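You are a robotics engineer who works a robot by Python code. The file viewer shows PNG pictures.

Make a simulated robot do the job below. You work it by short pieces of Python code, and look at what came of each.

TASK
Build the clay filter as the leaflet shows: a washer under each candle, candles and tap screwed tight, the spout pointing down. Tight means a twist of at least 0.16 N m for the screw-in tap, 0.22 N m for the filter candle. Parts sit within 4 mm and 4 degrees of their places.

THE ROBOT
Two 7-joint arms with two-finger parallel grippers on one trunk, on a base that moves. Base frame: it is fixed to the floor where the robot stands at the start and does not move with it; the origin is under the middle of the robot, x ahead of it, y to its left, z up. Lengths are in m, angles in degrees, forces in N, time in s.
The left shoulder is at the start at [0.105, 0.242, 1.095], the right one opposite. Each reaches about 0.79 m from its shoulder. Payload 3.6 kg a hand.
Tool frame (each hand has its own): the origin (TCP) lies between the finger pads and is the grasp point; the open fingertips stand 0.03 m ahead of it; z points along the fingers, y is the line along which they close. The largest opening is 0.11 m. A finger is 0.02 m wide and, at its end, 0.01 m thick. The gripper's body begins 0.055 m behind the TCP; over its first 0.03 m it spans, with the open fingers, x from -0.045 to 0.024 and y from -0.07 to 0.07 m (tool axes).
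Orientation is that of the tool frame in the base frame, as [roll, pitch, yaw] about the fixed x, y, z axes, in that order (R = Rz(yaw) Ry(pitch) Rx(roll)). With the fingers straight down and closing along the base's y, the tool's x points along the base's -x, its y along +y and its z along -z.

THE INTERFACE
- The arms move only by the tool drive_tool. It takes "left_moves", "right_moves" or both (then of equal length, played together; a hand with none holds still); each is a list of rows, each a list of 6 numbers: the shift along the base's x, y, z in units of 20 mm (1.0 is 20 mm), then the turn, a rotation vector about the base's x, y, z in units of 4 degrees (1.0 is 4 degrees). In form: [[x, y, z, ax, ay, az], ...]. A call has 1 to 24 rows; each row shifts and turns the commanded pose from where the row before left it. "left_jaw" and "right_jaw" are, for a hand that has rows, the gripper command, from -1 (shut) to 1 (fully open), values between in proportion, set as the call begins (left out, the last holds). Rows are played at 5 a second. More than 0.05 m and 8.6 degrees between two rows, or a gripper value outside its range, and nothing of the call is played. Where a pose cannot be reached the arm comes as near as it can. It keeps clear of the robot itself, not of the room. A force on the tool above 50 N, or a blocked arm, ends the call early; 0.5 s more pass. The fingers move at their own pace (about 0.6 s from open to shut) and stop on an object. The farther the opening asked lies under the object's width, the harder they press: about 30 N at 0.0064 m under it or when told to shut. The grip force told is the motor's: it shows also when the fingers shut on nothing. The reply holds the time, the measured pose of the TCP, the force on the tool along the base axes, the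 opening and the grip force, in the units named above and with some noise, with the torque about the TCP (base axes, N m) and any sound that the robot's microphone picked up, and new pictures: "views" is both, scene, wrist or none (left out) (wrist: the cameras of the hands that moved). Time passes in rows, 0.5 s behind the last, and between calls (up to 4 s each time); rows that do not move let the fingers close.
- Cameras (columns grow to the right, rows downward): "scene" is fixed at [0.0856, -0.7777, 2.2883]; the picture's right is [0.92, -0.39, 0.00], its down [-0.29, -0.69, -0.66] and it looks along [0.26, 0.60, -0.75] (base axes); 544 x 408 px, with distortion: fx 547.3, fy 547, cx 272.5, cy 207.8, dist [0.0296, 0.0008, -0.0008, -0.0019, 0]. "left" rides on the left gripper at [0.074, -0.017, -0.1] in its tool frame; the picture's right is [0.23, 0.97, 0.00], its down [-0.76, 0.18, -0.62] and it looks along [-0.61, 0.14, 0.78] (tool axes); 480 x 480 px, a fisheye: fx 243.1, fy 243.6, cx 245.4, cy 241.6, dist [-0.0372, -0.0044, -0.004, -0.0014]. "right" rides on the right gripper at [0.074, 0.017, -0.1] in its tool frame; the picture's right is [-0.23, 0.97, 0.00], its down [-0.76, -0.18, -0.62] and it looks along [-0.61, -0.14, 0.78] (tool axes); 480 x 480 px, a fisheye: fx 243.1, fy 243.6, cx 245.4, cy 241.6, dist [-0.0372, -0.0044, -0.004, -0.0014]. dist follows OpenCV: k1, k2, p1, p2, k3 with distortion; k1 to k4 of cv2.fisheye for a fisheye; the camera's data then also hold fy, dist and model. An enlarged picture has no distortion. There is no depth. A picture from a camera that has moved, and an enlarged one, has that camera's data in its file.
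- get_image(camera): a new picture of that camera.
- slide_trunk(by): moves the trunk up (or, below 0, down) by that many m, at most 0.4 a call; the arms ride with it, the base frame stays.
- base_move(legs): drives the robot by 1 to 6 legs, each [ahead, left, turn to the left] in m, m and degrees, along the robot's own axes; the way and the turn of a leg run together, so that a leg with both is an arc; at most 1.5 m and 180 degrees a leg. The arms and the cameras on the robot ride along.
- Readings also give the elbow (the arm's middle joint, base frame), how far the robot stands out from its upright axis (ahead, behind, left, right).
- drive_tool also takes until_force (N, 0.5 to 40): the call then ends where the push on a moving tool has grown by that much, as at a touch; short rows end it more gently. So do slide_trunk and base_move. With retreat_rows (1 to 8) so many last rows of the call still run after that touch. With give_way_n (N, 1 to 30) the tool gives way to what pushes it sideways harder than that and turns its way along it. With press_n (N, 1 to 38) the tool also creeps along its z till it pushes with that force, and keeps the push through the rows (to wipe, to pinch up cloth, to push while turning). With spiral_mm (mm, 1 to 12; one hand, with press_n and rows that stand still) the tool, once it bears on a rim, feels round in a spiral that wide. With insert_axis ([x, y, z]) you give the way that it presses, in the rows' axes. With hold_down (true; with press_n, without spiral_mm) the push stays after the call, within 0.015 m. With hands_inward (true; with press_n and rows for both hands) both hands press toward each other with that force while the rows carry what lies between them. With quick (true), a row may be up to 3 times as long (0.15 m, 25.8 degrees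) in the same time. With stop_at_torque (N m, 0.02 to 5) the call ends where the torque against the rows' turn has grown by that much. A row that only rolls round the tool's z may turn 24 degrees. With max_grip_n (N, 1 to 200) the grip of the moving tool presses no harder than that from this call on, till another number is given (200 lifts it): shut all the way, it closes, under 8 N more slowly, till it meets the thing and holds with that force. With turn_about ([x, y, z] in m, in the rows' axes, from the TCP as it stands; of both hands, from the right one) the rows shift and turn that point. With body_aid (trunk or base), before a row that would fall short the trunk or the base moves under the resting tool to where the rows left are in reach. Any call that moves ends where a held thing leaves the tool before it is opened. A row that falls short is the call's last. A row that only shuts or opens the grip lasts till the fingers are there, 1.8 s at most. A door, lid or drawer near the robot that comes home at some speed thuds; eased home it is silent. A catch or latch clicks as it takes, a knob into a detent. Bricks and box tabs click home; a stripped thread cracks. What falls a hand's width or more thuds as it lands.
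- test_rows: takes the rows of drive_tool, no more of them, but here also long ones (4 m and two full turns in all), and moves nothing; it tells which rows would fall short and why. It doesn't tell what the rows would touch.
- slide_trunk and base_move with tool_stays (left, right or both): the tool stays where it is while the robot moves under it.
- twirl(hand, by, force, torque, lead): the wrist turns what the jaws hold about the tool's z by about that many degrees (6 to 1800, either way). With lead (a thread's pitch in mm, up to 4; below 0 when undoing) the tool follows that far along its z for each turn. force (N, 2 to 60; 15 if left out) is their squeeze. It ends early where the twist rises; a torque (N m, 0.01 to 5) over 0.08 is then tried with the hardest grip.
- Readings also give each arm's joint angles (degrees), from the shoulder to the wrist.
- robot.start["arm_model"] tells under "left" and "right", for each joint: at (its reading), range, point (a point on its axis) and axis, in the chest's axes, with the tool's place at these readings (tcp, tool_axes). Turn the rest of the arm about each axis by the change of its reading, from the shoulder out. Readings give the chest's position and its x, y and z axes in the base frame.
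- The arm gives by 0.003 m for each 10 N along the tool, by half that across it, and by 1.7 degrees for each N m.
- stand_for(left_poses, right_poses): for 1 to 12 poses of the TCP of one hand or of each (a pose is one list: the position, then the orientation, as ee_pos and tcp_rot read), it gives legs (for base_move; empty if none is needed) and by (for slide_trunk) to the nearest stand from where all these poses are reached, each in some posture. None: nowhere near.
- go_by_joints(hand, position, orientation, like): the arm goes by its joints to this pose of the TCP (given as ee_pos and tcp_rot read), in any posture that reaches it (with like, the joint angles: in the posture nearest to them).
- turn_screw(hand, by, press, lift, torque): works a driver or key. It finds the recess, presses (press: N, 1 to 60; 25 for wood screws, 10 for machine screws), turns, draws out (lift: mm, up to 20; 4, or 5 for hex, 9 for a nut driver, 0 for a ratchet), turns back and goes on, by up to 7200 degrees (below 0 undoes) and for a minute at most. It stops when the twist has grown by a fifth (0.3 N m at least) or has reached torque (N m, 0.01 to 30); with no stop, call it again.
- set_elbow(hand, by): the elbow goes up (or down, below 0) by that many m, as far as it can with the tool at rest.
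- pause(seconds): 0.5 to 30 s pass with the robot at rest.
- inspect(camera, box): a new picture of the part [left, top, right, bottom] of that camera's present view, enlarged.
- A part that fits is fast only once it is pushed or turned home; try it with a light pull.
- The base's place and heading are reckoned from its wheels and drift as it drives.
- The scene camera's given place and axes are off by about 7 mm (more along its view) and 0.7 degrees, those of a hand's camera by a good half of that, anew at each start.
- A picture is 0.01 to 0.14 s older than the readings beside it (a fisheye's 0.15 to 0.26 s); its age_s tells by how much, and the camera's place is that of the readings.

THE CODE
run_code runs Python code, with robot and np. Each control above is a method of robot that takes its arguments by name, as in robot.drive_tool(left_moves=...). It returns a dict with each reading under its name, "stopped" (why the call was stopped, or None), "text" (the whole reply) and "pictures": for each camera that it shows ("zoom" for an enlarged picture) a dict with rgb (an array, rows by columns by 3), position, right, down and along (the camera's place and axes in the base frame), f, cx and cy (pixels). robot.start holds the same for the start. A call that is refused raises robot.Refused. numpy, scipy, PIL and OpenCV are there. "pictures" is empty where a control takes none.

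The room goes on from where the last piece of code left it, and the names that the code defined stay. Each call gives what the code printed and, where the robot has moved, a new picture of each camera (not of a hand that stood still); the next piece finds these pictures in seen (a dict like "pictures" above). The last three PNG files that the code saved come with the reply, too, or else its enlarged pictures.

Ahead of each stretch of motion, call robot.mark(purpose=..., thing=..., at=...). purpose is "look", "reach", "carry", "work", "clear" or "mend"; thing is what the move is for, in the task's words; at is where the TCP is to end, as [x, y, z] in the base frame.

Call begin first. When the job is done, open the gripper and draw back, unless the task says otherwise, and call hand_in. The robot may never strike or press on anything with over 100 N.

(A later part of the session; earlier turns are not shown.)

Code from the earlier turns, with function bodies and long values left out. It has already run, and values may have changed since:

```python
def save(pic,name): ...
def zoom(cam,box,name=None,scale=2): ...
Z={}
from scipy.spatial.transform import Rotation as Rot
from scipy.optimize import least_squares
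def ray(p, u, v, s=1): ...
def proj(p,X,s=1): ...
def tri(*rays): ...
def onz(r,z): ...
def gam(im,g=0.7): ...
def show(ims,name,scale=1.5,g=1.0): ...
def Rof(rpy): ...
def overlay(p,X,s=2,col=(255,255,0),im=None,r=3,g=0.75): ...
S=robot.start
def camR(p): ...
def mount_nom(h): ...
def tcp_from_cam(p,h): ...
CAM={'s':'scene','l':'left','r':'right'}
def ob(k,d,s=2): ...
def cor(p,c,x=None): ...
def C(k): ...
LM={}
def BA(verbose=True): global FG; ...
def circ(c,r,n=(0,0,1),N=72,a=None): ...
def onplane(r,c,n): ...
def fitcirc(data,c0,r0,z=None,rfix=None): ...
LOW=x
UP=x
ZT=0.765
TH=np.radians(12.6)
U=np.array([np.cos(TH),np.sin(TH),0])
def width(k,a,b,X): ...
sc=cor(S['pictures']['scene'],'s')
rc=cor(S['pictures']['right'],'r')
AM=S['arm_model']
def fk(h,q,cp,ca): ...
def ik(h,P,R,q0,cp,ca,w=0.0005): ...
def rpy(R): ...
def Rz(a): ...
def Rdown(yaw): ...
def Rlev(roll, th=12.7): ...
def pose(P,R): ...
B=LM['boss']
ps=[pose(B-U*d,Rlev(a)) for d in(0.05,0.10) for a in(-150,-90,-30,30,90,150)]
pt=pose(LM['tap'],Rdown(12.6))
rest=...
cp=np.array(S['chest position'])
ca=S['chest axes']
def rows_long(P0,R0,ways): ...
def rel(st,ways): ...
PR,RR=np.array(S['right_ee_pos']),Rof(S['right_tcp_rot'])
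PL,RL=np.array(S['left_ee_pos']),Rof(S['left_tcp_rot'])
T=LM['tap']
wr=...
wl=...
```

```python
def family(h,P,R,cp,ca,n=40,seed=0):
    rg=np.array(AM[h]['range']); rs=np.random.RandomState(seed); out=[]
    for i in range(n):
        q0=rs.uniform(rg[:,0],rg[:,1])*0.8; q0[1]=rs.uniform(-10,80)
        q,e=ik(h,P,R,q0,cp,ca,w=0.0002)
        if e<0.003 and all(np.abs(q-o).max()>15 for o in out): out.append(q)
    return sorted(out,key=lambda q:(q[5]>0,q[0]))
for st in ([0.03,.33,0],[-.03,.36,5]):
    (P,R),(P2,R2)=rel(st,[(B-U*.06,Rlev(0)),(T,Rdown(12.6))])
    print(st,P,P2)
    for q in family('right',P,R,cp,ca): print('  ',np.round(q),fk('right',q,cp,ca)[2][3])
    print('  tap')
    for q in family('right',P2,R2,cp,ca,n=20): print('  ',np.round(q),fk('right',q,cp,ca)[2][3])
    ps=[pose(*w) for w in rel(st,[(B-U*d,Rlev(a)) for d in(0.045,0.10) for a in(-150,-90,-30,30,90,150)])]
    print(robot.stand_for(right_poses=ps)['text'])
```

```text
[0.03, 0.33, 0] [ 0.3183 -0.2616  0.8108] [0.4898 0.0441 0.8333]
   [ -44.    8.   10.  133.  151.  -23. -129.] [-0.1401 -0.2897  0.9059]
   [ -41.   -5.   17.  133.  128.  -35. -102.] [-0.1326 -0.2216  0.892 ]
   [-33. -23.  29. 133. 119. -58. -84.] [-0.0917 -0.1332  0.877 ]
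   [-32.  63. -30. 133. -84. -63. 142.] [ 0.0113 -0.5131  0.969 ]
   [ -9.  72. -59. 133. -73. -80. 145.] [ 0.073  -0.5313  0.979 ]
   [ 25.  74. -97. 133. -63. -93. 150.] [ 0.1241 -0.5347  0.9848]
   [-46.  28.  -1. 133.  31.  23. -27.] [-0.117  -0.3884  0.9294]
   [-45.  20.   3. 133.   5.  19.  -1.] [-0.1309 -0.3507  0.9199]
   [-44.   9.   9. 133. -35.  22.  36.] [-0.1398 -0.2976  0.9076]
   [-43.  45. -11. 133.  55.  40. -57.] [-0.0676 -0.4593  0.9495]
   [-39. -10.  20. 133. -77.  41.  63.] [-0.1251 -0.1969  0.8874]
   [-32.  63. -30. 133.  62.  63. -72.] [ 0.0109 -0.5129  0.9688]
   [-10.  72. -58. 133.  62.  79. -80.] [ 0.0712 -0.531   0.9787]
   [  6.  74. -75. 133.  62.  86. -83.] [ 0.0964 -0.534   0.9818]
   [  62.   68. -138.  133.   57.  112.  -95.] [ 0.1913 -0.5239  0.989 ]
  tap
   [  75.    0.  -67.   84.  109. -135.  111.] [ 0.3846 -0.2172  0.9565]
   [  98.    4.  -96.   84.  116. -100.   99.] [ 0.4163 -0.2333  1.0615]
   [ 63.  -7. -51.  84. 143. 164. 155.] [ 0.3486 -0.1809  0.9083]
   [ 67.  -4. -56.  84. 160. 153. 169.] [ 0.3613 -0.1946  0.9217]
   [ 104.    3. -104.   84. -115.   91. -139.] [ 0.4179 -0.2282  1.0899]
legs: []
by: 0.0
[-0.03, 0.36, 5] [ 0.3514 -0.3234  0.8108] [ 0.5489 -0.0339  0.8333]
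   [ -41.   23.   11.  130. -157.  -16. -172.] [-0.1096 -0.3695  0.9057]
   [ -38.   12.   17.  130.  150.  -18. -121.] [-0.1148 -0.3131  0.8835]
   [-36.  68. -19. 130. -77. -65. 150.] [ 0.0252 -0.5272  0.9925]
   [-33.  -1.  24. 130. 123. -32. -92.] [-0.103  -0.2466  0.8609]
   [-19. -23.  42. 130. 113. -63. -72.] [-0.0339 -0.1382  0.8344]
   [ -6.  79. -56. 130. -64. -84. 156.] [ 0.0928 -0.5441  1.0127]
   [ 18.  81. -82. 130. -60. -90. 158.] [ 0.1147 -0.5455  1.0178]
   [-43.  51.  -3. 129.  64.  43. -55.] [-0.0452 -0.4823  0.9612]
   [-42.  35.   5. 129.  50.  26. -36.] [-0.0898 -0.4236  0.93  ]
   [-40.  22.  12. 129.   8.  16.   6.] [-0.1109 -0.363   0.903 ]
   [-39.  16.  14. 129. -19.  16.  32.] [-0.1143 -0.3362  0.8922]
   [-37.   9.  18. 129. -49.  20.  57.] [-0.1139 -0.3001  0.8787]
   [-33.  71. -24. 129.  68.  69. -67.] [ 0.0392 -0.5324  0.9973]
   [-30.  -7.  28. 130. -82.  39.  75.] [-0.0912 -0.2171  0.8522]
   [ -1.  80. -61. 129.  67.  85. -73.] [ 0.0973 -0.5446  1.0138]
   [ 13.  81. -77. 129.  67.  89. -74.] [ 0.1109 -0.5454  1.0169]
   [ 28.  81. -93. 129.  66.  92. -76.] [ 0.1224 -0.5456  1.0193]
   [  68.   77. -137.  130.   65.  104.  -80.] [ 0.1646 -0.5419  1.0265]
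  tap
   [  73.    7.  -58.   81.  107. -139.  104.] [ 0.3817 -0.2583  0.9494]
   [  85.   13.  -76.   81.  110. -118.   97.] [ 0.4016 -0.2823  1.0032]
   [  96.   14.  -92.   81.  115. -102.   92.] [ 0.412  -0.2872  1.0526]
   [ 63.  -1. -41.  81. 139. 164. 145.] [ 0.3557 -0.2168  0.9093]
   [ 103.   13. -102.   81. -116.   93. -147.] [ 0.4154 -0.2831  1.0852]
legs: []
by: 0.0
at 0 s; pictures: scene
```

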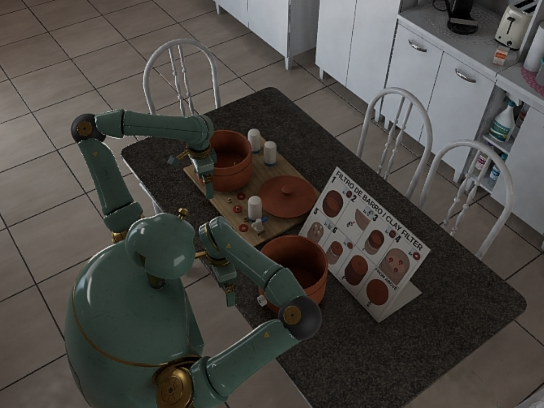

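```python
def Ry(a): return Rot.from_euler('y',a,degrees=True).as_matrix()
def Rtilt(p,roll,th=12.7): return Rz(th)@Ry(-p)@Rdown(0)@Rz(roll)
st=[0.03,.33,0]
pre=[(T+[0,0,.12],Rdown(12.6)),(T,Rdown(12.6)),(T+[0,0,.08],Rdown(12.6))]
for r1 in (-100,0,60,120,180):
  for mid in ([([.46,.30,.95],Rtilt(45,r1*.3)),([.39,.2,.97],Rtilt(80,r1*.6)),(B-U*.09+[0,0,.1],Rlev(r1*.9))],):
    w=pre+mid+[(B-U*.09,Rlev(r1))]
    print(r1,robot.test_rows(right_moves=rows_long(PR,RR,rel(st,w)))['text'])
    w+=[(B-U*.06,Rlev(r1+a)) for a in range(30,400,30)]
    print('     ',robot.test_rows(right_moves=rows_long(PR,RR,rel(st,w)))['text'])
```

```text
-100 right hand would fall short: row 5, 6, 7 (row 5: joint 4 at its end (1 is at the shoulder); short by 0.107 m and 39.0 degrees; another posture of the arm reaches the last pose; with body_aid the robot looks for a place from which the rows are in reach)
      right hand would fall short: row 5, 6, 7, 8, 9, 10, 11, 12, 13, 14, 15, 16, 17, 18, 19, 20 (row 5: joint 4 at its end (1 is at the shoulder); short by 0.107 m and 39.0 degrees; another posture of the arm reaches the last pose; with body_aid the robot looks for a place from which the rows are in reach)
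0 right hand would fall short: row 5, 6, 7 (row 5: joint 4, 5 at its end (1 is at the shoulder); short by 0.11 m and 31.0 degrees; another posture of the arm reaches the last pose; with body_aid the robot looks for a place from which the rows are in reach)
      right hand would fall short: row 5, 6, 7, 8, 9, 10, 11, 12, 13, 14, 15, 16, 17, 18, 19, 20 (row 5: joint 4, 5 at its end (1 is at the shoulder); short by 0.11 m and 31.0 degrees; another posture of the arm reaches the last pose; with body_aid the robot looks for a place from which the rows are in reach)
60 right hand would fall short: row 5, 6, 7 (row 5: joint 4, 5 at its end (1 is at the shoulder); short by 0.11 m and 34.0 degrees; another posture of the arm reaches the last pose; with body_aid the robot looks for a place from which the rows are in reach)
      right hand would fall short: row 5, 6, 7, 8, 9, 10, 11, 12, 13, 14, 15, 16, 17, 18, 19, 20 (row 5: joint 4, 5 at its end (1 is at the shoulder); short by 0.11 m and 34.0 degrees; another posture of the arm reaches the last pose; with body_aid the robot looks for a place from which the rows are in reach)
120 right hand would fall short: row 5, 6, 7 (row 5: joint 4, 5 at its end (1 is at the shoulder); short by 0.11 m and 43.0 degrees; another posture of the arm reaches the last pose; with body_aid the robot looks for a place from which the rows are in reach)
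      right hand would fall short: row 5, 6, 7, 8, 9, 10, 11, 12, 13, 14, 15, 16, 17, 18, 19, 20 (row 5: joint 4, 5 at its end (1 is at the shoulder); short by 0.11 m and 43.0 degrees; another posture of the arm reaches the last pose; with body_aid the robot looks for a place from which the rows are in reach)
180 right hand would fall short: row 5, 6, 7 (row 5: joint 4, 5 at its end (1 is at the shoulder); short by 0.11 m and 56.0 degrees; another posture of the arm reaches the last pose; with body_aid the robot looks for a place from which the rows are in reach)
      right hand would fall short: row 5, 6, 7, 8, 9, 10, 11, 12, 13, 14, 15, 16, 17, 18, 19, 20 (row 5: joint 4, 5 at its end (1 is at the shoulder); short by 0.11 m and 56.0 degrees; another posture of the arm reaches the last pose; with body_aid the robot looks for a place from which the rows are in reach)
at 0 s; pictures: scene
```

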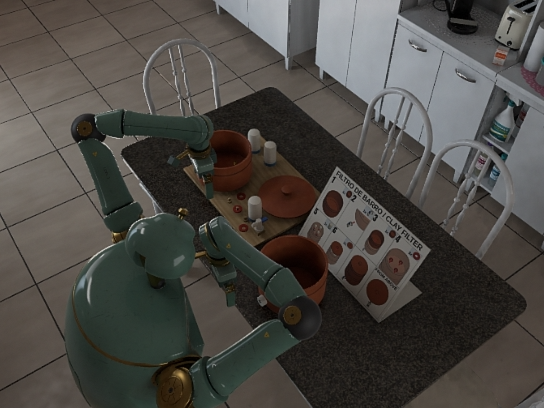

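```python
cp2=cp+[.03,.33,0]
qa,e=ik('right',T+[0,0,.06],Rdown(12.6),np.array([104,3,-104,84,-115,91,-139.]),cp2,ca); print(qa,e)
for qb in ([-32,63,-30,133,-84,-63,-160],[-43,45,-11,133,55,40,-160],[-44,9,9,133,-35,22,-150]):
    print(qb)
    for s in np.linspace(0,1,9):
        P,R,pts=fk('right',qa+(np.array(qb)-qa)*s,cp2,ca)
        print('  ',P,np.round(R[:,2],2),'pot dist',round(np.linalg.norm((P+R[:,2]*.06)[:2]-LOW[:2]),3))
for r1 in (-100,60,180):
  for mid in ([([.40,.27,.84],Rtilt(15,r1*.1)),([.30,.15,.80],Rtilt(45,r1*.4)),(B-U*.11+[0,0,-.01],Rtilt(75,r1*.8))],):
    w=pre+mid+[(B-U*.09,Rlev(r1))]
    w+=[(B-U*.06,Rlev(r1+a)) for a in range(30,400,30)]
    print(r1,robot.test_rows(right_moves=rows_long(PR,RR,rel(st,w)))['text'])
```

```text
[ 110.5638    3.4598 -100.6844   85.6978 -111.4761   96.3432 -140.8548] 6.48636635419532e-07
[-32, 63, -30, 133, -84, -63, -160]
   [0.5198 0.3741 0.8933] [-0.  0. -1.] pot dist 0.265
   [0.4818 0.4129 0.8406] [-0.16  0.4  -0.9 ] pot dist 0.333
   [0.4569 0.4321 0.8194] [-0.19  0.74 -0.65] pot dist 0.376
   [0.4517 0.4191 0.8096] [-0.03  0.93 -0.37] pot dist 0.374
   [0.4549 0.3712 0.7964] [ 0.25  0.95 -0.16] pot dist 0.325
   [0.4494 0.2962 0.7797] [ 0.55  0.83 -0.07] pot dist 0.241
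   [0.4264 0.2095 0.7707] [ 0.78  0.62 -0.05] pot dist 0.148
   [0.3897 0.1287 0.7804] [ 0.92  0.4  -0.04] pot dist 0.093
   [0.35   0.0671 0.8109] [0.97 0.22 0.  ] pot dist 0.122
[-43, 45, -11, 133, 55, 40, -160]
   [0.5198 0.3741 0.8933] [-0.  0. -1.] pot dist 0.265
   [0.3979 0.4121 0.8721] [-0.56  0.32 -0.77] pot dist 0.361
   [0.3301 0.4223 0.9161] [-0.81  0.55 -0.22] pot dist 0.424
   [0.3271 0.3979 0.9675] [-0.67  0.65  0.36] pot dist 0.407
   [0.3624 0.3426 0.9856] [-0.26  0.64  0.73] pot dist 0.326
   [0.3984 0.268  0.9616] [0.23 0.53 0.81] pot dist 0.223
   [0.4097 0.1888 0.9109] [0.64 0.4  0.66] pot dist 0.131
   [0.3909 0.1188 0.8556] [0.89 0.29 0.35] pot dist 0.087
   [0.35   0.0682 0.8109] [0.97 0.22 0.  ] pot dist 0.122
[-44, 9, 9, 133, -35, 22, -150]
   [0.5198 0.3741 0.8933] [-0.  0. -1.] pot dist 0.265
   [0.4096 0.4462 0.8741] [-0.4   0.35 -0.85] pot dist 0.385
   [0.3409 0.485  0.9154] [-0.64  0.63 -0.45] pot dist 0.471
   [0.3324 0.484  0.9714] [-0.6   0.8   0.04] pot dist 0.482
   [0.3692 0.4433 0.9994] [-0.31  0.84  0.44] pot dist 0.424
   [0.4152 0.3693 0.9802] [0.12 0.78 0.61] pot dist 0.324
   [0.4348 0.2731 0.9232] [0.55 0.63 0.55] pot dist 0.21
   [0.4105 0.1679 0.8569] [0.85 0.43 0.32] pot dist 0.107
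   [0.3487 0.0667 0.8112] [0.98 0.21 0.01] pot dist 0.123
-100 right hand would fall short: row 5, 6, 7, 8, 9, 10, 11, 12, 13, 14, 15, 16, 17, 18, 19, 20 (row 5: joint 4 at its end (1 is at the shoulder); short by 0.128 m and 33.0 degrees; another posture of the arm reaches the last pose; with body_aid the robot looks for a place from which the rows are in reach)
60 right hand would fall short: row 5, 6, 7, 8, 9, 10, 11, 12, 13, 14, 15, 16, 17, 18, 19, 20 (row 5: joint 4 at its end (1 is at the shoulder); short by 0.13 m and 28.0 degrees; another posture of the arm reaches the last pose; with body_aid the robot looks for a place from which the rows are in reach)
180 right hand would fall short: row 5, 6, 7, 8, 9, 10, 11, 12, 13, 14, 15, 16, 17, 18, 19, 20 (row 5: joint 4 at its end (1 is at the shoulder); short by 0.131 m and 50.0 degrees; another posture of the arm reaches the last pose; with body_aid the robot looks for a place from which the rows are in reach)
at 0 s; pictures: scene
```

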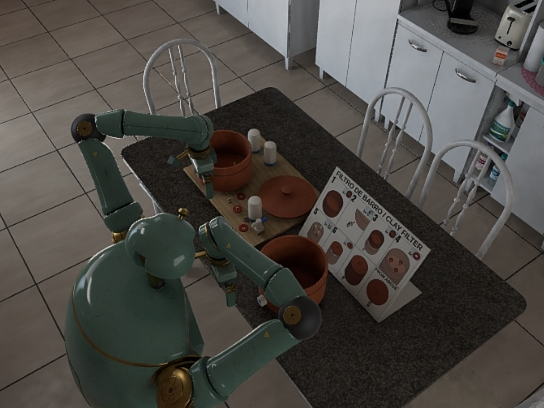

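```python
for st in ([-.1,.38,0],[-.13,.38,10],[-.12,.44,0]):
 print(st)
 for r1 in (-100,60,120,180):
  for mid in ([([.45,.29,.885],Rtilt(20,r1*.1)),([.37,.19,.86],Rtilt(50,r1*.5)),(B-U*.09+[0,0.03,.02],Rtilt(80,r1*.85))],):
    w=pre+mid+[(B-U*.09,Rlev(r1))]
    w+=[(B-U*.06,Rlev(r1+a)) for a in range(30,400,30)]
    print(r1,robot.test_rows(right_moves=rows_long(PR,RR,rel(st,w)))['text'][:190])
```

```text
[-0.1, 0.38, 0]
-100 right hand would fall short: row 1, 5, 6, 7, 8, 9, 10, 11, 12, 13, 14, 15 (row 1: joint 7 at its end (1 is at the shoulder); short by 0.006 m and 1.0 degrees; another posture of the arm reac
60 right hand would fall short: row 1, 5, 6, 7, 8, 9, 10, 11, 19 (row 1: joint 7 at its end (1 is at the shoulder); short by 0.006 m and 1.0 degrees; another posture of the arm reaches the last
120 right hand would fall short: row 1, 5, 6, 7, 8, 9, 17, 18 (row 1: joint 7 at its end (1 is at the shoulder); short by 0.006 m and 1.0 degrees; another posture of the arm reaches the last pos
180 right hand would fall short: row 1, 5, 6, 7, 8, 15 (row 1: joint 7 at its end (1 is at the shoulder); short by 0.006 m and 1.0 degrees; another posture of the arm reaches the last pose; with
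[-0.13, 0.38, 10]
-100 right hand would fall short: row 5, 6, 7, 8, 9, 10, 11, 12, 13 (row 5: joint 5 at its end (1 is at the shoulder); short by 0.047 m and 18.0 degrees; another posture of the arm reaches the la
60 right hand would fall short: row 5, 6, 7, 8, 9, 10, 18, 19, 20 (row 5: joint 5 at its end (1 is at the shoulder); short by 0.045 m and 14.0 degrees; another posture of the arm reaches the la
120 right hand would fall short: row 5, 6, 7, 8, 16, 17, 18, 19, 20 (row 5: joint 5 at its end (1 is at the shoulder); short by 0.045 m and 20.0 degrees; another posture of the arm reaches the l
180 right hand would fall short: row 5, 6, 7, 14, 15, 16 (row 5: joint 5 at its end (1 is at the shoulder); short by 0.043 m and 25.0 degrees; another posture of the arm reaches the last pose; w
[-0.12, 0.44, 0]
-100 right hand would fall short: row 1, 2, 3, 5, 6, 7, 8, 9, 10, 11, 12 (row 1: joint 7 at its end (1 is at the shoulder); short by 0.026 m and 1.0 degrees; another posture of the arm reaches th
60 right hand would fall short: row 1, 2, 3, 5, 6, 7, 8, 18, 19, 20 (row 1: joint 7 at its end (1 is at the shoulder); short by 0.026 m and 1.0 degrees; another posture of the arm reaches the l
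120 right hand would fall short: row 1, 2, 3, 5, 6, 16, 17, 18, 19 (row 1: joint 7 at its end (1 is at the shoulder); short by 0.026 m and 1.0 degrees; another posture of the arm reaches the las
180 right hand would fall short: row 1, 2, 3, 5, 6, 14, 15, 16, 17, 18 (row 1: joint 7 at its end (1 is at the shoulder); short by 0.026 m and 1.0 degrees; another posture of the arm reaches the
at 0 s; pictures: scene
```

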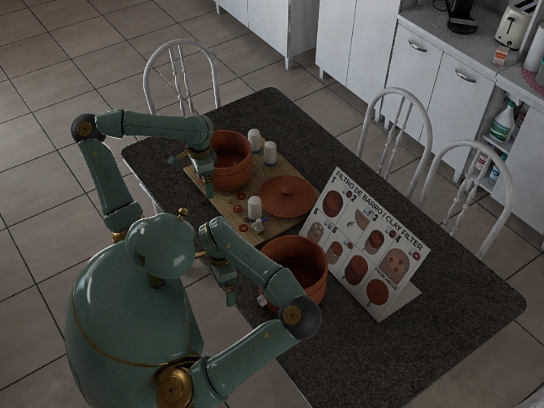

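```python
print('pre tap')
fam=family('left',T+[0,0,.12],Rdown(12.6),cp,ca,n=50)
for q in fam: print('  ',np.round(q),fk('left',q,cp,ca)[2][3])
for st in ([-.25,-.12,0],[-.25,-.02,-12]):
    (P,R),=rel(st,[(B-U*.06,Rlev(0))])
    print(st,P)
    for q in family('left',P,R,cp,ca,n=30): print('  ',np.round(q),fk('left',q,cp,ca)[2][3])
print(robot.test_rows(left_moves=rows_long(PL,RL,pre))['text'])
```

```text
pre tap
   [-21. 147.   7.  98. 157. -63.  42.] [0.2765 0.4103 1.296 ]
   [  84.   60.  -55.   98.  137. -140.  100.] [0.2755 0.5008 1.0536]
   [  87.  -23.   59.   98.  -10. -156.   12.] [0.3936 0.1422 1.0244]
   [ 101.   64.  -78.   98.  133. -124.   90.] [0.2682 0.5088 1.0948]
   [134. -23. 121.  98. -92. -83. -26.] [0.3698 0.1422 1.2304]
   [  78.   57.  -45.   98. -164.  151.  163.] [0.2805 0.4931 1.0323]
   [ 87. -23.  59.  98.  36. 156.  58.] [0.3936 0.1422 1.0245]
   [ 113.   64.  -94.   98. -124.  115. -172.] [0.2651 0.5095 1.1201]
   [134. -23. 121.  98.  40.  83. 106.] [0.3699 0.1422 1.2303]
   [ 142.   58. -134.   98.  -99.   93. -165.] [0.2614 0.4939 1.195 ]
[-0.25, -0.12, 0] [0.5983 0.1884 0.8108]
   [ 12. -23.   4. 100. -62.  -9.  43.] [0.1245 0.1211 0.8067]
   [ 12. -11.  -7. 100. -67. -24.  66.] [0.126  0.179  0.7891]
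   [ 18.   8. -26. 100. -56. -48.  87.] [0.1541 0.2744 0.7877]
   [ 26.  20. -41. 100. -45. -64. 100.] [0.1895 0.3308 0.8073]
   [ 43.  32. -66. 100. -27. -86. 120.] [0.2531 0.3833 0.8586]
   [  12.  -22.    3.  100.  112.   10. -139.] [0.1243 0.1241 0.8054]
   [  13.   -6.  -12.  100.  100.   30. -123.] [0.1303 0.2044 0.7853]
   [  21.   14.  -32.  100.   99.   55. -117.] [0.1693 0.3023 0.7949]
   [  73.   34. -106.  100.  110.  111. -101.] [0.3377 0.3904 0.9478]
[-0.25, -0.02, -12] [0.5668 0.2109 0.8108]
   [  8. -23.  -0. 103. -91. -24.  79.] [0.1049 0.1192 0.8068]
   [  9. -11. -11. 103. -76. -40.  82.] [0.1092 0.1778 0.7886]
   [ 14.   4. -24. 103. -61. -59.  91.] [0.132  0.2513 0.7834]
   [ 22.  17. -40. 103. -45. -79. 104.] [0.1725 0.3173 0.799 ]
   [ 35.  28. -58. 103. -27. -98. 120.] [0.2241 0.3647 0.8332]
   [  87.   26. -126.  103.   45. -146. -172.] [0.3788 0.355  0.9942]
   [   8.  -23.   -0.  103.   77.   24. -114.] [0.1049 0.1192 0.8068]
   [  10.   -8.  -13.  103.   84.   44. -119.] [0.1124 0.193  0.7859]
   [  16.    8.  -28.  103.   88.   65. -121.] [0.142  0.2713 0.7857]
   [  70.   33. -104.  103.  100.  132. -116.] [0.3316 0.3857 0.9343]
every row is in reach
at 0 s; pictures: scene
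```

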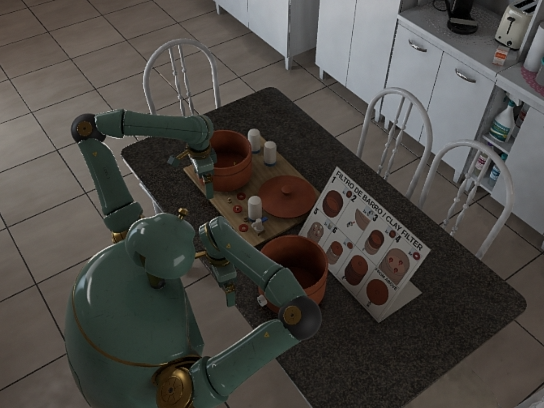

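```python
qa=np.array(S['left_joint angles'])
Ppre=T+[0,0,.11]
qb,e=ik('left',Ppre,Rdown(12.6),np.array([120,62,-105,98,125,-105,80.]),cp,ca); print(qb,e)
for s in np.linspace(0,1,9):
    P,R,pts=fk('left',qa+(qb-qa)*s,cp,ca); print(P,np.round(R[:,2],2),pts[3])
```

```text
[ 120.8268   63.6688 -105.7083   98.2036  131.7592 -107.6347   80.3803] 7.943816819278862e-07
[0.3468 0.3852 1.098 ] [ 0.  0. -1.] [0.0727 0.4784 1.2978]
[0.3484 0.4249 1.0795] [ 0.07 -0.12 -0.99] [0.0531 0.5089 1.2501]
[0.3566 0.448  1.0486] [ 0.11 -0.22 -0.97] [0.0518 0.532  1.1998]
[0.3741 0.4531 1.0126] [ 0.11 -0.31 -0.95] [0.068  0.547  1.1538]
[0.3997 0.4425 0.9792] [ 0.09 -0.36 -0.93] [0.099  0.5538 1.1181]
[0.4298 0.4216 0.9533] [ 0.05 -0.36 -0.93] [0.1401 0.5527 1.097 ]
[0.4609 0.3982 0.9377] [ 0.01 -0.3  -0.95] [0.1852 0.5442 1.0932]
[0.491  0.3801 0.9337] [-0.01 -0.18 -0.98] [0.2282 0.5292 1.1069]
[0.5198 0.3741 0.9433] [-0.  0. -1.] [0.2635 0.5085 1.1362]
at 0 s; pictures: none, as the robot has not moved
```

```python
LOG=[]
def brief(r,h='left'):
    global last
    last=r; LOG.append(r)
    print('t',r.get('t'),'stopped',r['stopped'])
    for hh in ([h] if h!='both' else ['left','right']):
        print(' ',hh,*[f"{k}={np.array(r[hh+'_'+k]).tolist()}" for k in('ee_pos','tcp_rot','wrist_force','torque','grip_width','gripper_force','joint angles')])
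    ex={k:v for k,v in r.items() if k not in S and k!='pictures'}
    if ex: print('  ',ex)
robot.mark(purpose='reach',thing='screw-in tap',at=T.tolist())
r=robot.go_by_joints(hand='left',position=Ppre.tolist(),orientation=rpy(Rdown(12.6)),like=qb.tolist()); brief(r); print(r['text'])
def look(cam,X,key,half=40,name=None):
    p=robot.get_image(camera=cam)['pictures'][cam]
    u,v=proj(cor(p,cam[0]),X)[0]; H,W=p['rgb'].shape[:2]
    hw,hh=(half,half) if cam!='scene' else (half*4/3,half)
    u=np.clip(u,hw,W-hw); v=np.clip(v,hh,H-hh)
    Z[key]=zoom(cam,[int(u-hw),int(v-hh),int(u+hw),int(v+hh)],name)
    return Z[key]
p=look('left',T-[0,0,.02],'l1_tap',name='a.png'); print(tcp_from_cam(p,'left')[0],rpy(tcp_from_cam(p,'left')[1]))
look('left',LM['peg2'],'l1_wash',half=80,name='b.png')
look('left',LM['boss'],'l1_boss',half=40,name='c.png')
```

```text
t 3.7 stopped None
  left ee_pos=[0.5191, 0.373, 0.944] tcp_rot=[-180.0, 0.0, -167.1] wrist_force=[-0.3, 0.1, 0.4] torque=[0.0, -0.02, -0.03] grip_width=0.1099 gripper_force=0.1 joint angles=[119.3, 63.8, -103.6, 98.3, 131.8, -108.8, 81.4]
t: 3.7
left_ee_pos: [0.5191, 0.373, 0.944]
left_tcp_rot: [-180.0, 0.0, -167.1]
left_wrist_force: [-0.3, 0.1, 0.4]
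left_torque: [0.0, -0.02, -0.03]
left_grip_width: 0.1099
left_gripper_force: 0.1
left_joint angles: [119.3, 63.8, -103.6, 98.3, 131.8, -108.8, 81.4]
left_elbow: [0.2636, 0.5107, 1.137]
right_ee_pos: [0.2845, 0.0283, 1.0704]
right_tcp_rot: [179.9, -0.1, 179.9]
right_wrist_force: [-0.2, 0.6, -0.3]
right_torque: [-0.02, 0.01, 0.01]
right_grip_width: 0.1102
right_gripper_force: 0.0
right_joint angles: [133.7, 6.3, -79.7, 117.1, -91.0, 106.2, -100.8]
right_elbow: [0.3739, -0.2464, 1.2573]
trunk travel left (down, up): [-0.213, 0.55]
robot x, y, heading: [-0.0027, -0.0018, 0.0]
stands out: [0.575, 0.27, 0.578, 0.314]
chest position: [0.0858, -0.0002, 1.1004]
chest axes: [[0.9717, -0.0001, -0.2364], [0.0, 1.0, -0.0002], [0.2364, 0.0002, 0.9717]]
[0.5192 0.3725 0.9447] [179.9934930911103, 0.057775179515419384, -167.20400880540066]
at 4 s; pictures: scene, left, a.png, b.png, c.png
```

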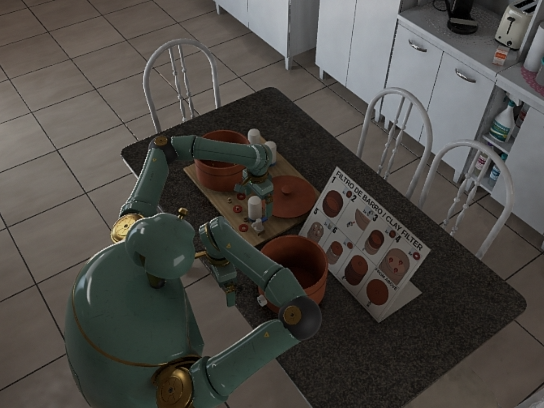

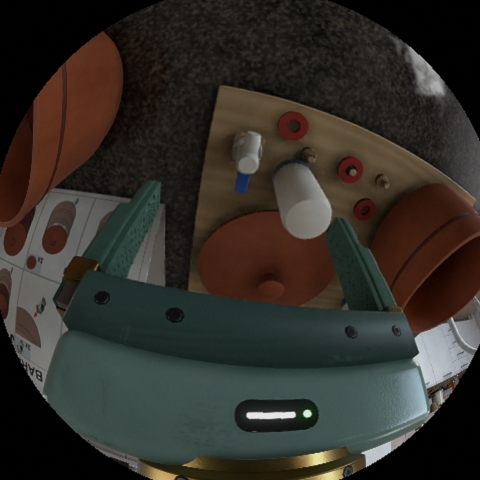

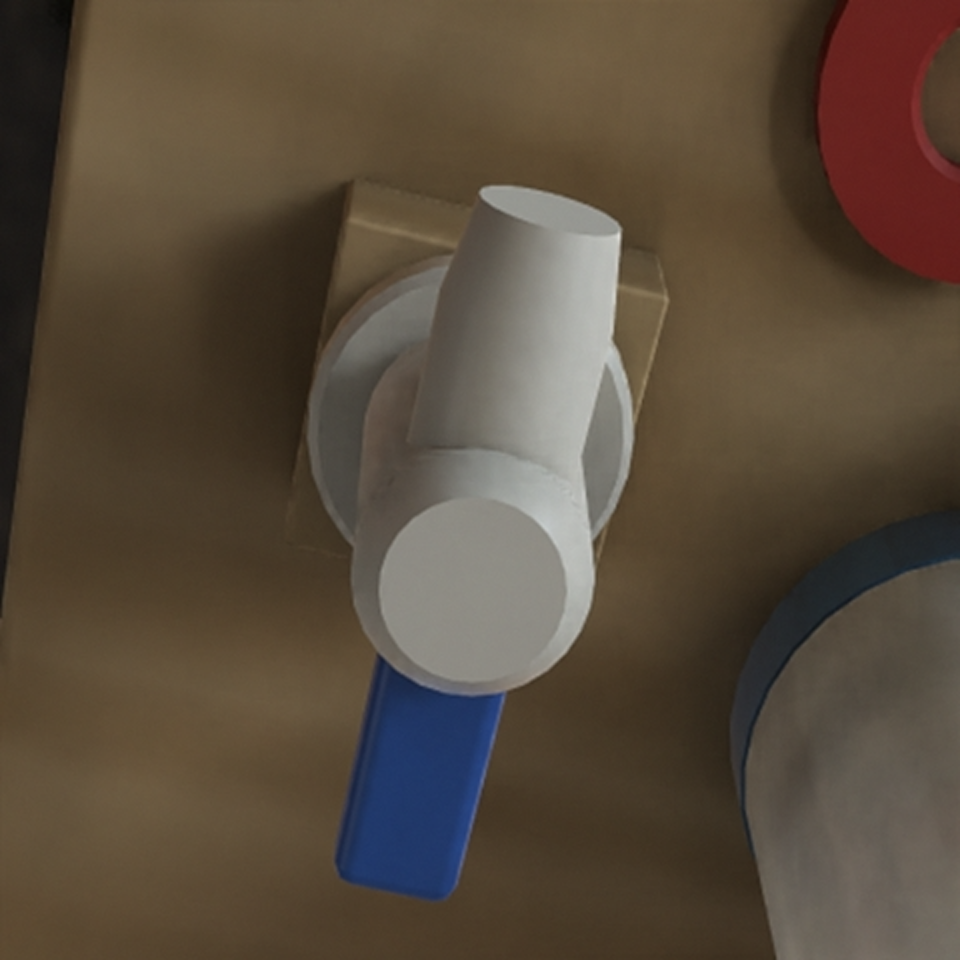

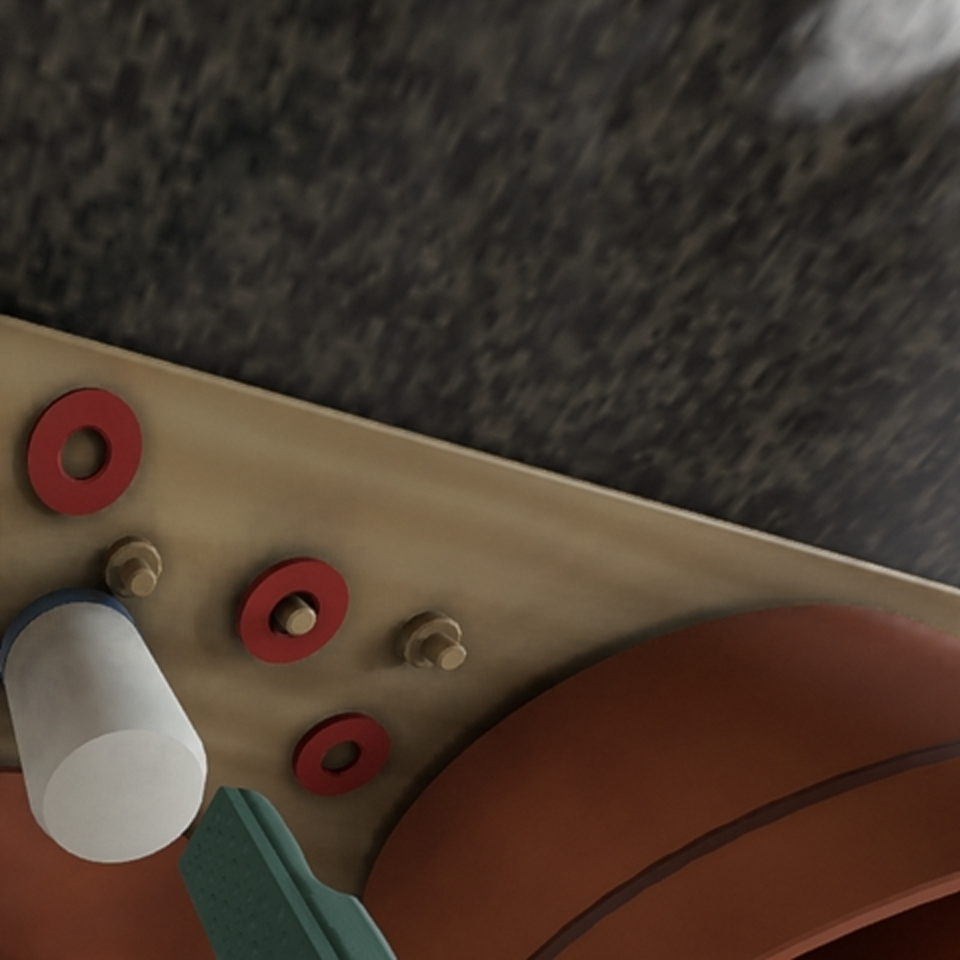

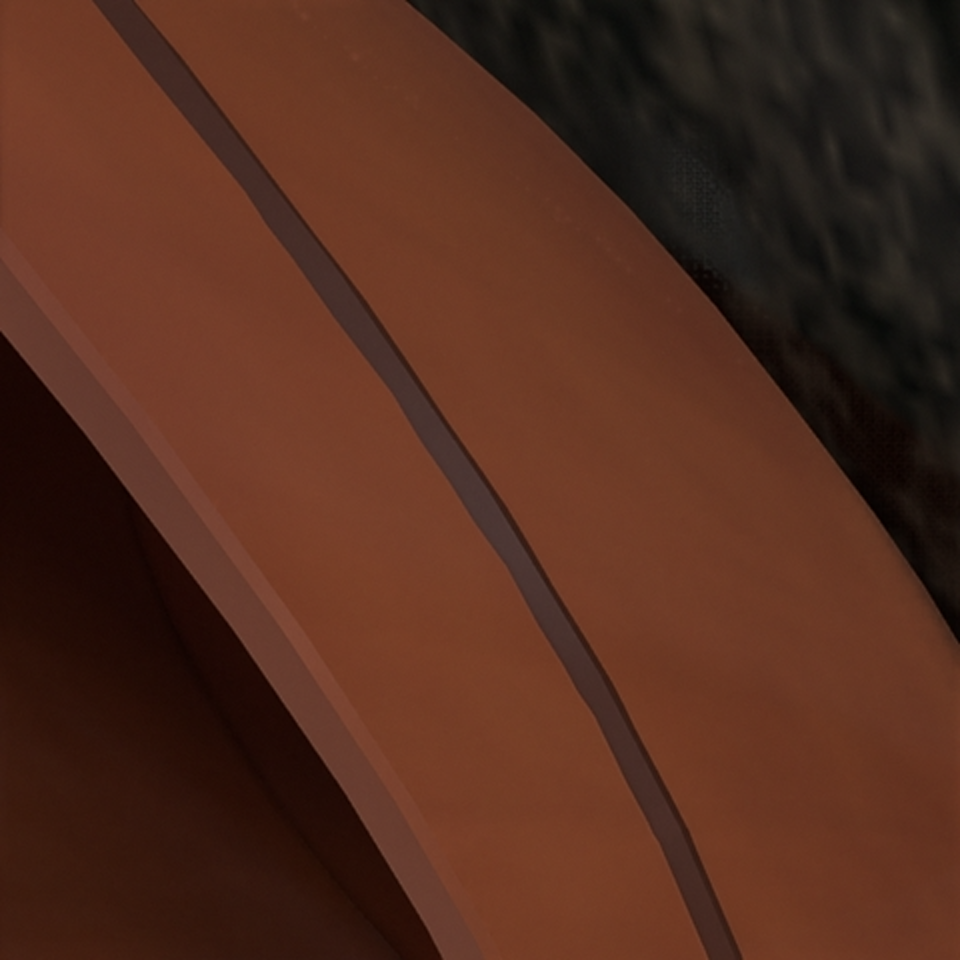

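```python
ob('l1_tap',{'tap':(473,590),'spout':(550,211),'blk':(346,219),'blkb':(353,179)})
ob('l1_wash',{'washC':(85,453),'peg1':(143,582),'peg2':(299,620),'peg3':(452,657),'washA':(343,757),'c1':(123,796)})
look('left',LM['knob'],'l1_knob',half=60,name='a.png')
look('left',LM['bc1'],'l1_bc1',half=40,name='b.png')
look('scene',T+[0,0,.16],'s1_hand',half=50,name='c.png')
BA()
```

```text
s [ 0.756  -2.3336 12.5712] [ 0.4033 -0.0958 -0.3393]
l [-0.7364 -3.4459  0.1555] [-0.1221 -0.6729  0.3282]
r [0.8229 0.6894 0.7976] [ 0.1766 -0.1319 -0.0159]
finger [0.0012 0.0299 0.0099] rms 0.4146865547587552 0.26511054515957805
bc1 [0.4653 0.315  0.7741] [1.  0.6 1.8]
blk [0.5072 0.3532 0.7896] [0.9 0.6 1.8]
blkb [0.5071 0.3531 0.7742] [0.9 0.6 1.8]
boss [0.4057 0.0807 0.8132] [1.  0.5 2. ]
c1 [0.5298 0.4376 0.8662] [1.  0.6 1.7]
knob [0.6736 0.4834 0.8188] [1.6 1.7 2.5]
peg1 [0.4943 0.4382 0.7924] [0.9 0.7 1.8]
peg2 [0.4825 0.4915 0.7924] [0.9 0.7 1.8]
peg3 [0.4706 0.5454 0.7924] [0.9 0.9 1.8]
spout [0.4918 0.3661 0.8225] [0.9 0.5 1.8]
tap [0.5191 0.3721 0.8341] [0.9 0.5 1.8]
washA [0.5184 0.5519 0.7784] [1.  0.9 1.8]
washC [0.4726 0.4057 0.7784] [0.9 0.6 1.8]
at 4 s; pictures: a.png, b.png, c.png
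```

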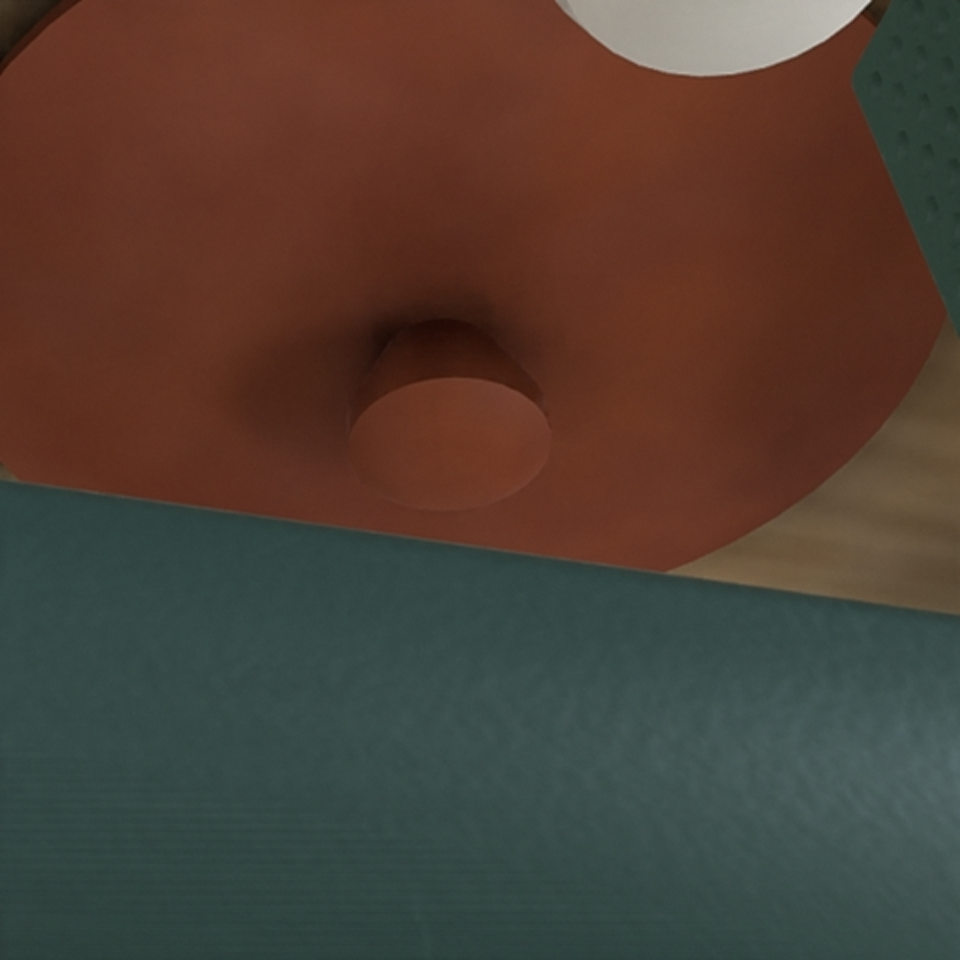

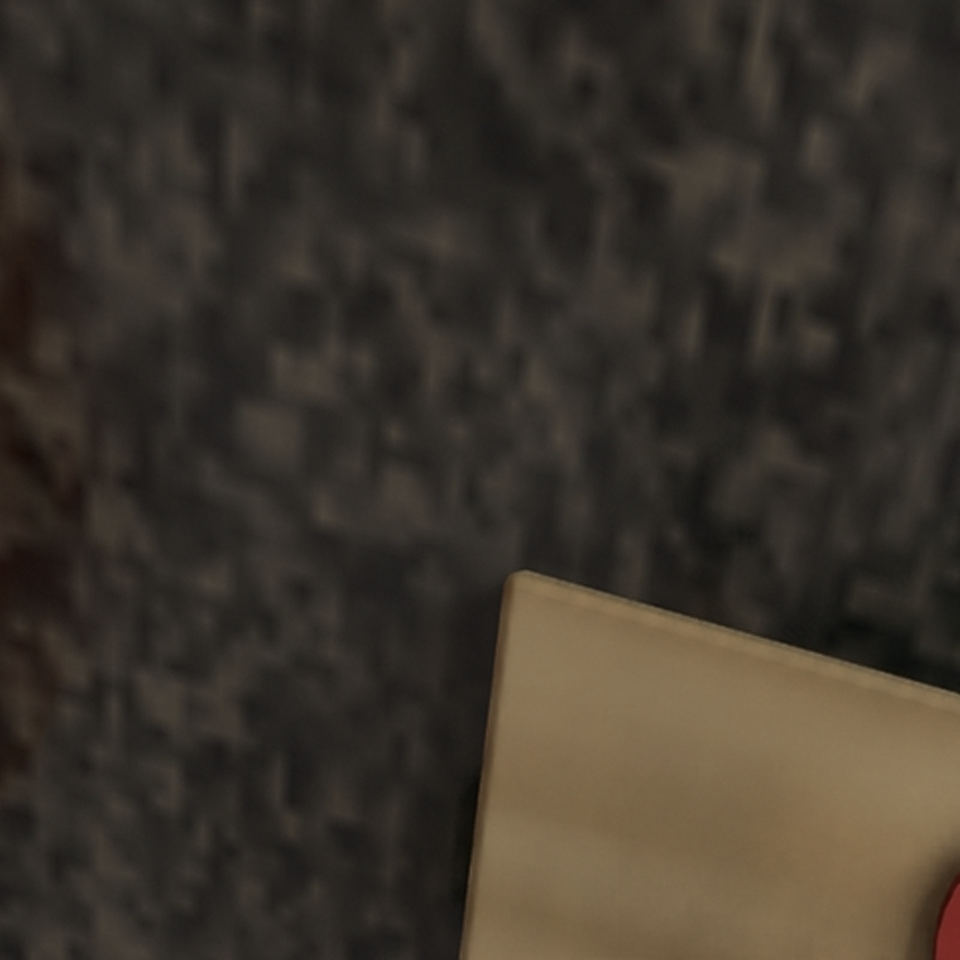

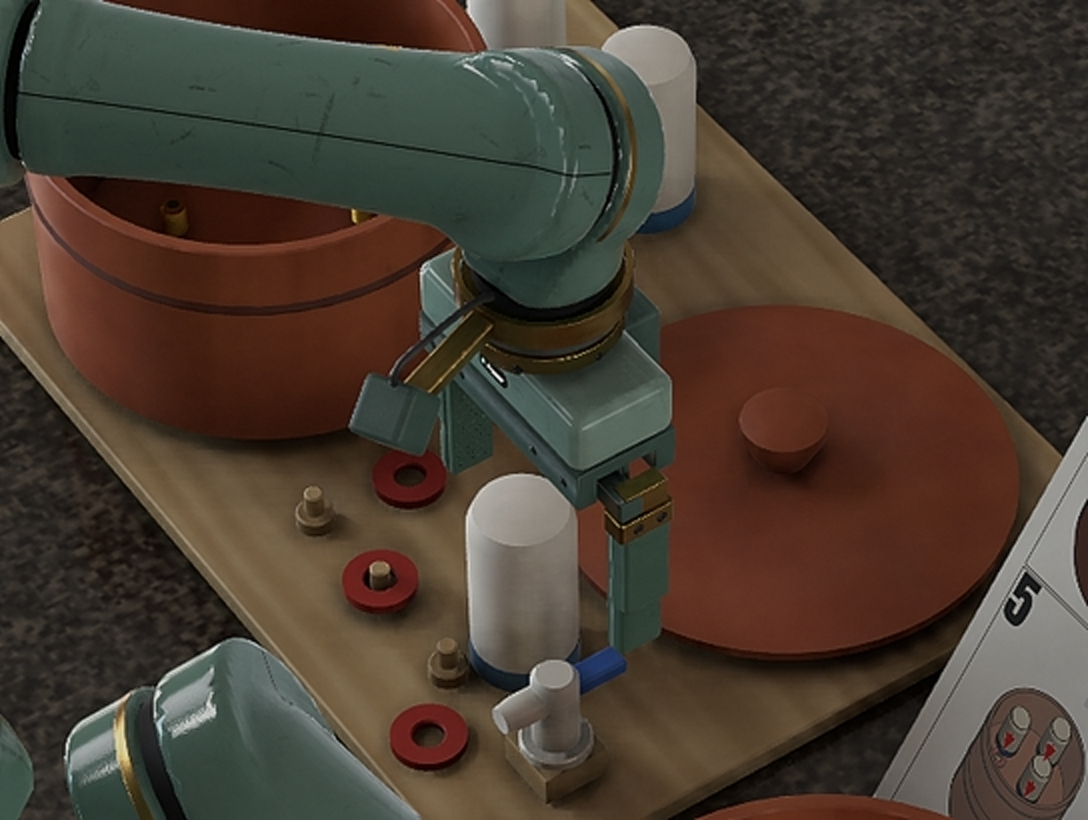

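```python
from scipy.spatial.transform import Slerp
from scipy.interpolate import PchipInterpolator
ob('l1_knob',{'knob':(449,446)}); ob('l1_bc1',{'bc1':(511,579)})
def now(h='left'):
    P=np.array(last[h+'_ee_pos']); R=Rof(last[h+'_tcp_rot'])
    P2,R2=tcp_from_cam(robot.get_image(camera=h)['pictures'][h],h)
    return (P+P2)/2, Rot.from_matrix([R,R2]).mean().as_matrix()
def jaw(w): return float(np.clip(w/0.055-1,-1,1))
def plan(P0,R0,ways,v=0.03,w=7.0,n=None):
    Ps=np.array([P0]+[np.array(p,float) for p,_ in ways]); Rs=Rot.from_matrix([R0]+[r for _,r in ways])
    seg=np.array([max(np.linalg.norm(Ps[i+1]-Ps[i])/v,np.degrees((Rs[i+1]*Rs[i].inv()).magnitude())/w,1e-3) for i in range(len(ways))])
    s=np.r_[0,np.cumsum(seg)]
    N=n or max(2,int(np.ceil(s[-1]+1.6)))
    wt=np.minimum(1,np.minimum((np.arange(N)+1)/2.5,(N-np.arange(N))/2.5)); t=np.clip(np.r_[0,np.cumsum(wt)]/wt.sum()*s[-1],0,s[-1])
    P=PchipInterpolator(s,Ps)(t); R=Slerp(s,Rs)(t)
    return [[float(x) for x in np.r_[(P[i+1]-P[i])/.02,np.degrees((R[i+1]*R[i].inv()).as_rotvec())/4]] for i in range(N)]
CMD={}
def go(ways,h='left',j=None,v=0.03,w=7.0,n=None,fresh=False,hold=0,**kw):
    if fresh or h not in CMD: CMD[h]=now(h)
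    rows=plan(*CMD[h],ways,v,w,n)+[[0.]*6]*hold
    for i in range(0,len(rows),24):
        a={h+'_moves':rows[i:i+24]}
        if j is not None and i==0: a[h+'_jaw']=j
        r=robot.drive_tool(**a,**kw); brief(r,h)
        if r['stopped']: CMD[h]=now(h); return r
    CMD[h]=(np.array(ways[-1][0],float),ways[-1][1])
    P,R=tcp_from_cam(robot.get_image(camera=h)['pictures'][h],h)
    print('  err mm: read',np.round((np.array(r[h+'_ee_pos'])-CMD[h][0])*1000,1),'cam',np.round((P-CMD[h][0])*1000,1),'deg',np.round(np.degrees(Rot.from_matrix(R@CMD[h][1].T).as_rotvec()),2))
    return r
def grip(j,h='left',n=1,**kw):
    r=robot.drive_tool(**{h+'_moves':[[0.]*6]*n,h+'_jaw':j},**kw); brief(r,h); return r
BA(False); T=LM['tap']; print(T)
r=go([(T+[0,0,.002],Rdown(12.5))],j=jaw(.036),v=0.018)
look('left',T-[0,0,.01],'l2_tap',half=60,name='a.png')
look('left',LM['peg1'],'l2_wash',half=100,name='b.png')
```

```text
[0.5189 0.3721 0.8342]
t 5.8 stopped None
  left ee_pos=[0.5214, 0.3727, 0.8367] tcp_rot=[-179.8, 0.0, -167.8] wrist_force=[0.4, 0.1, -0.6] torque=[-0.02, -0.02, -0.03] grip_width=0.0358 gripper_force=0.0 joint angles=[104.3, 63.1, -103.5, 97.2, 116.1, -91.9, 73.8]
   {"left joints allow a turn about the tool's z of": [250.0, -100.0]}
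  err mm: read [2.5 0.6 0.5] cam [ 1.1  0.1 -0. ] deg [-0.3  -0.12 -0.17]
at 6 s; pictures: scene, left, a.png, b.png
```

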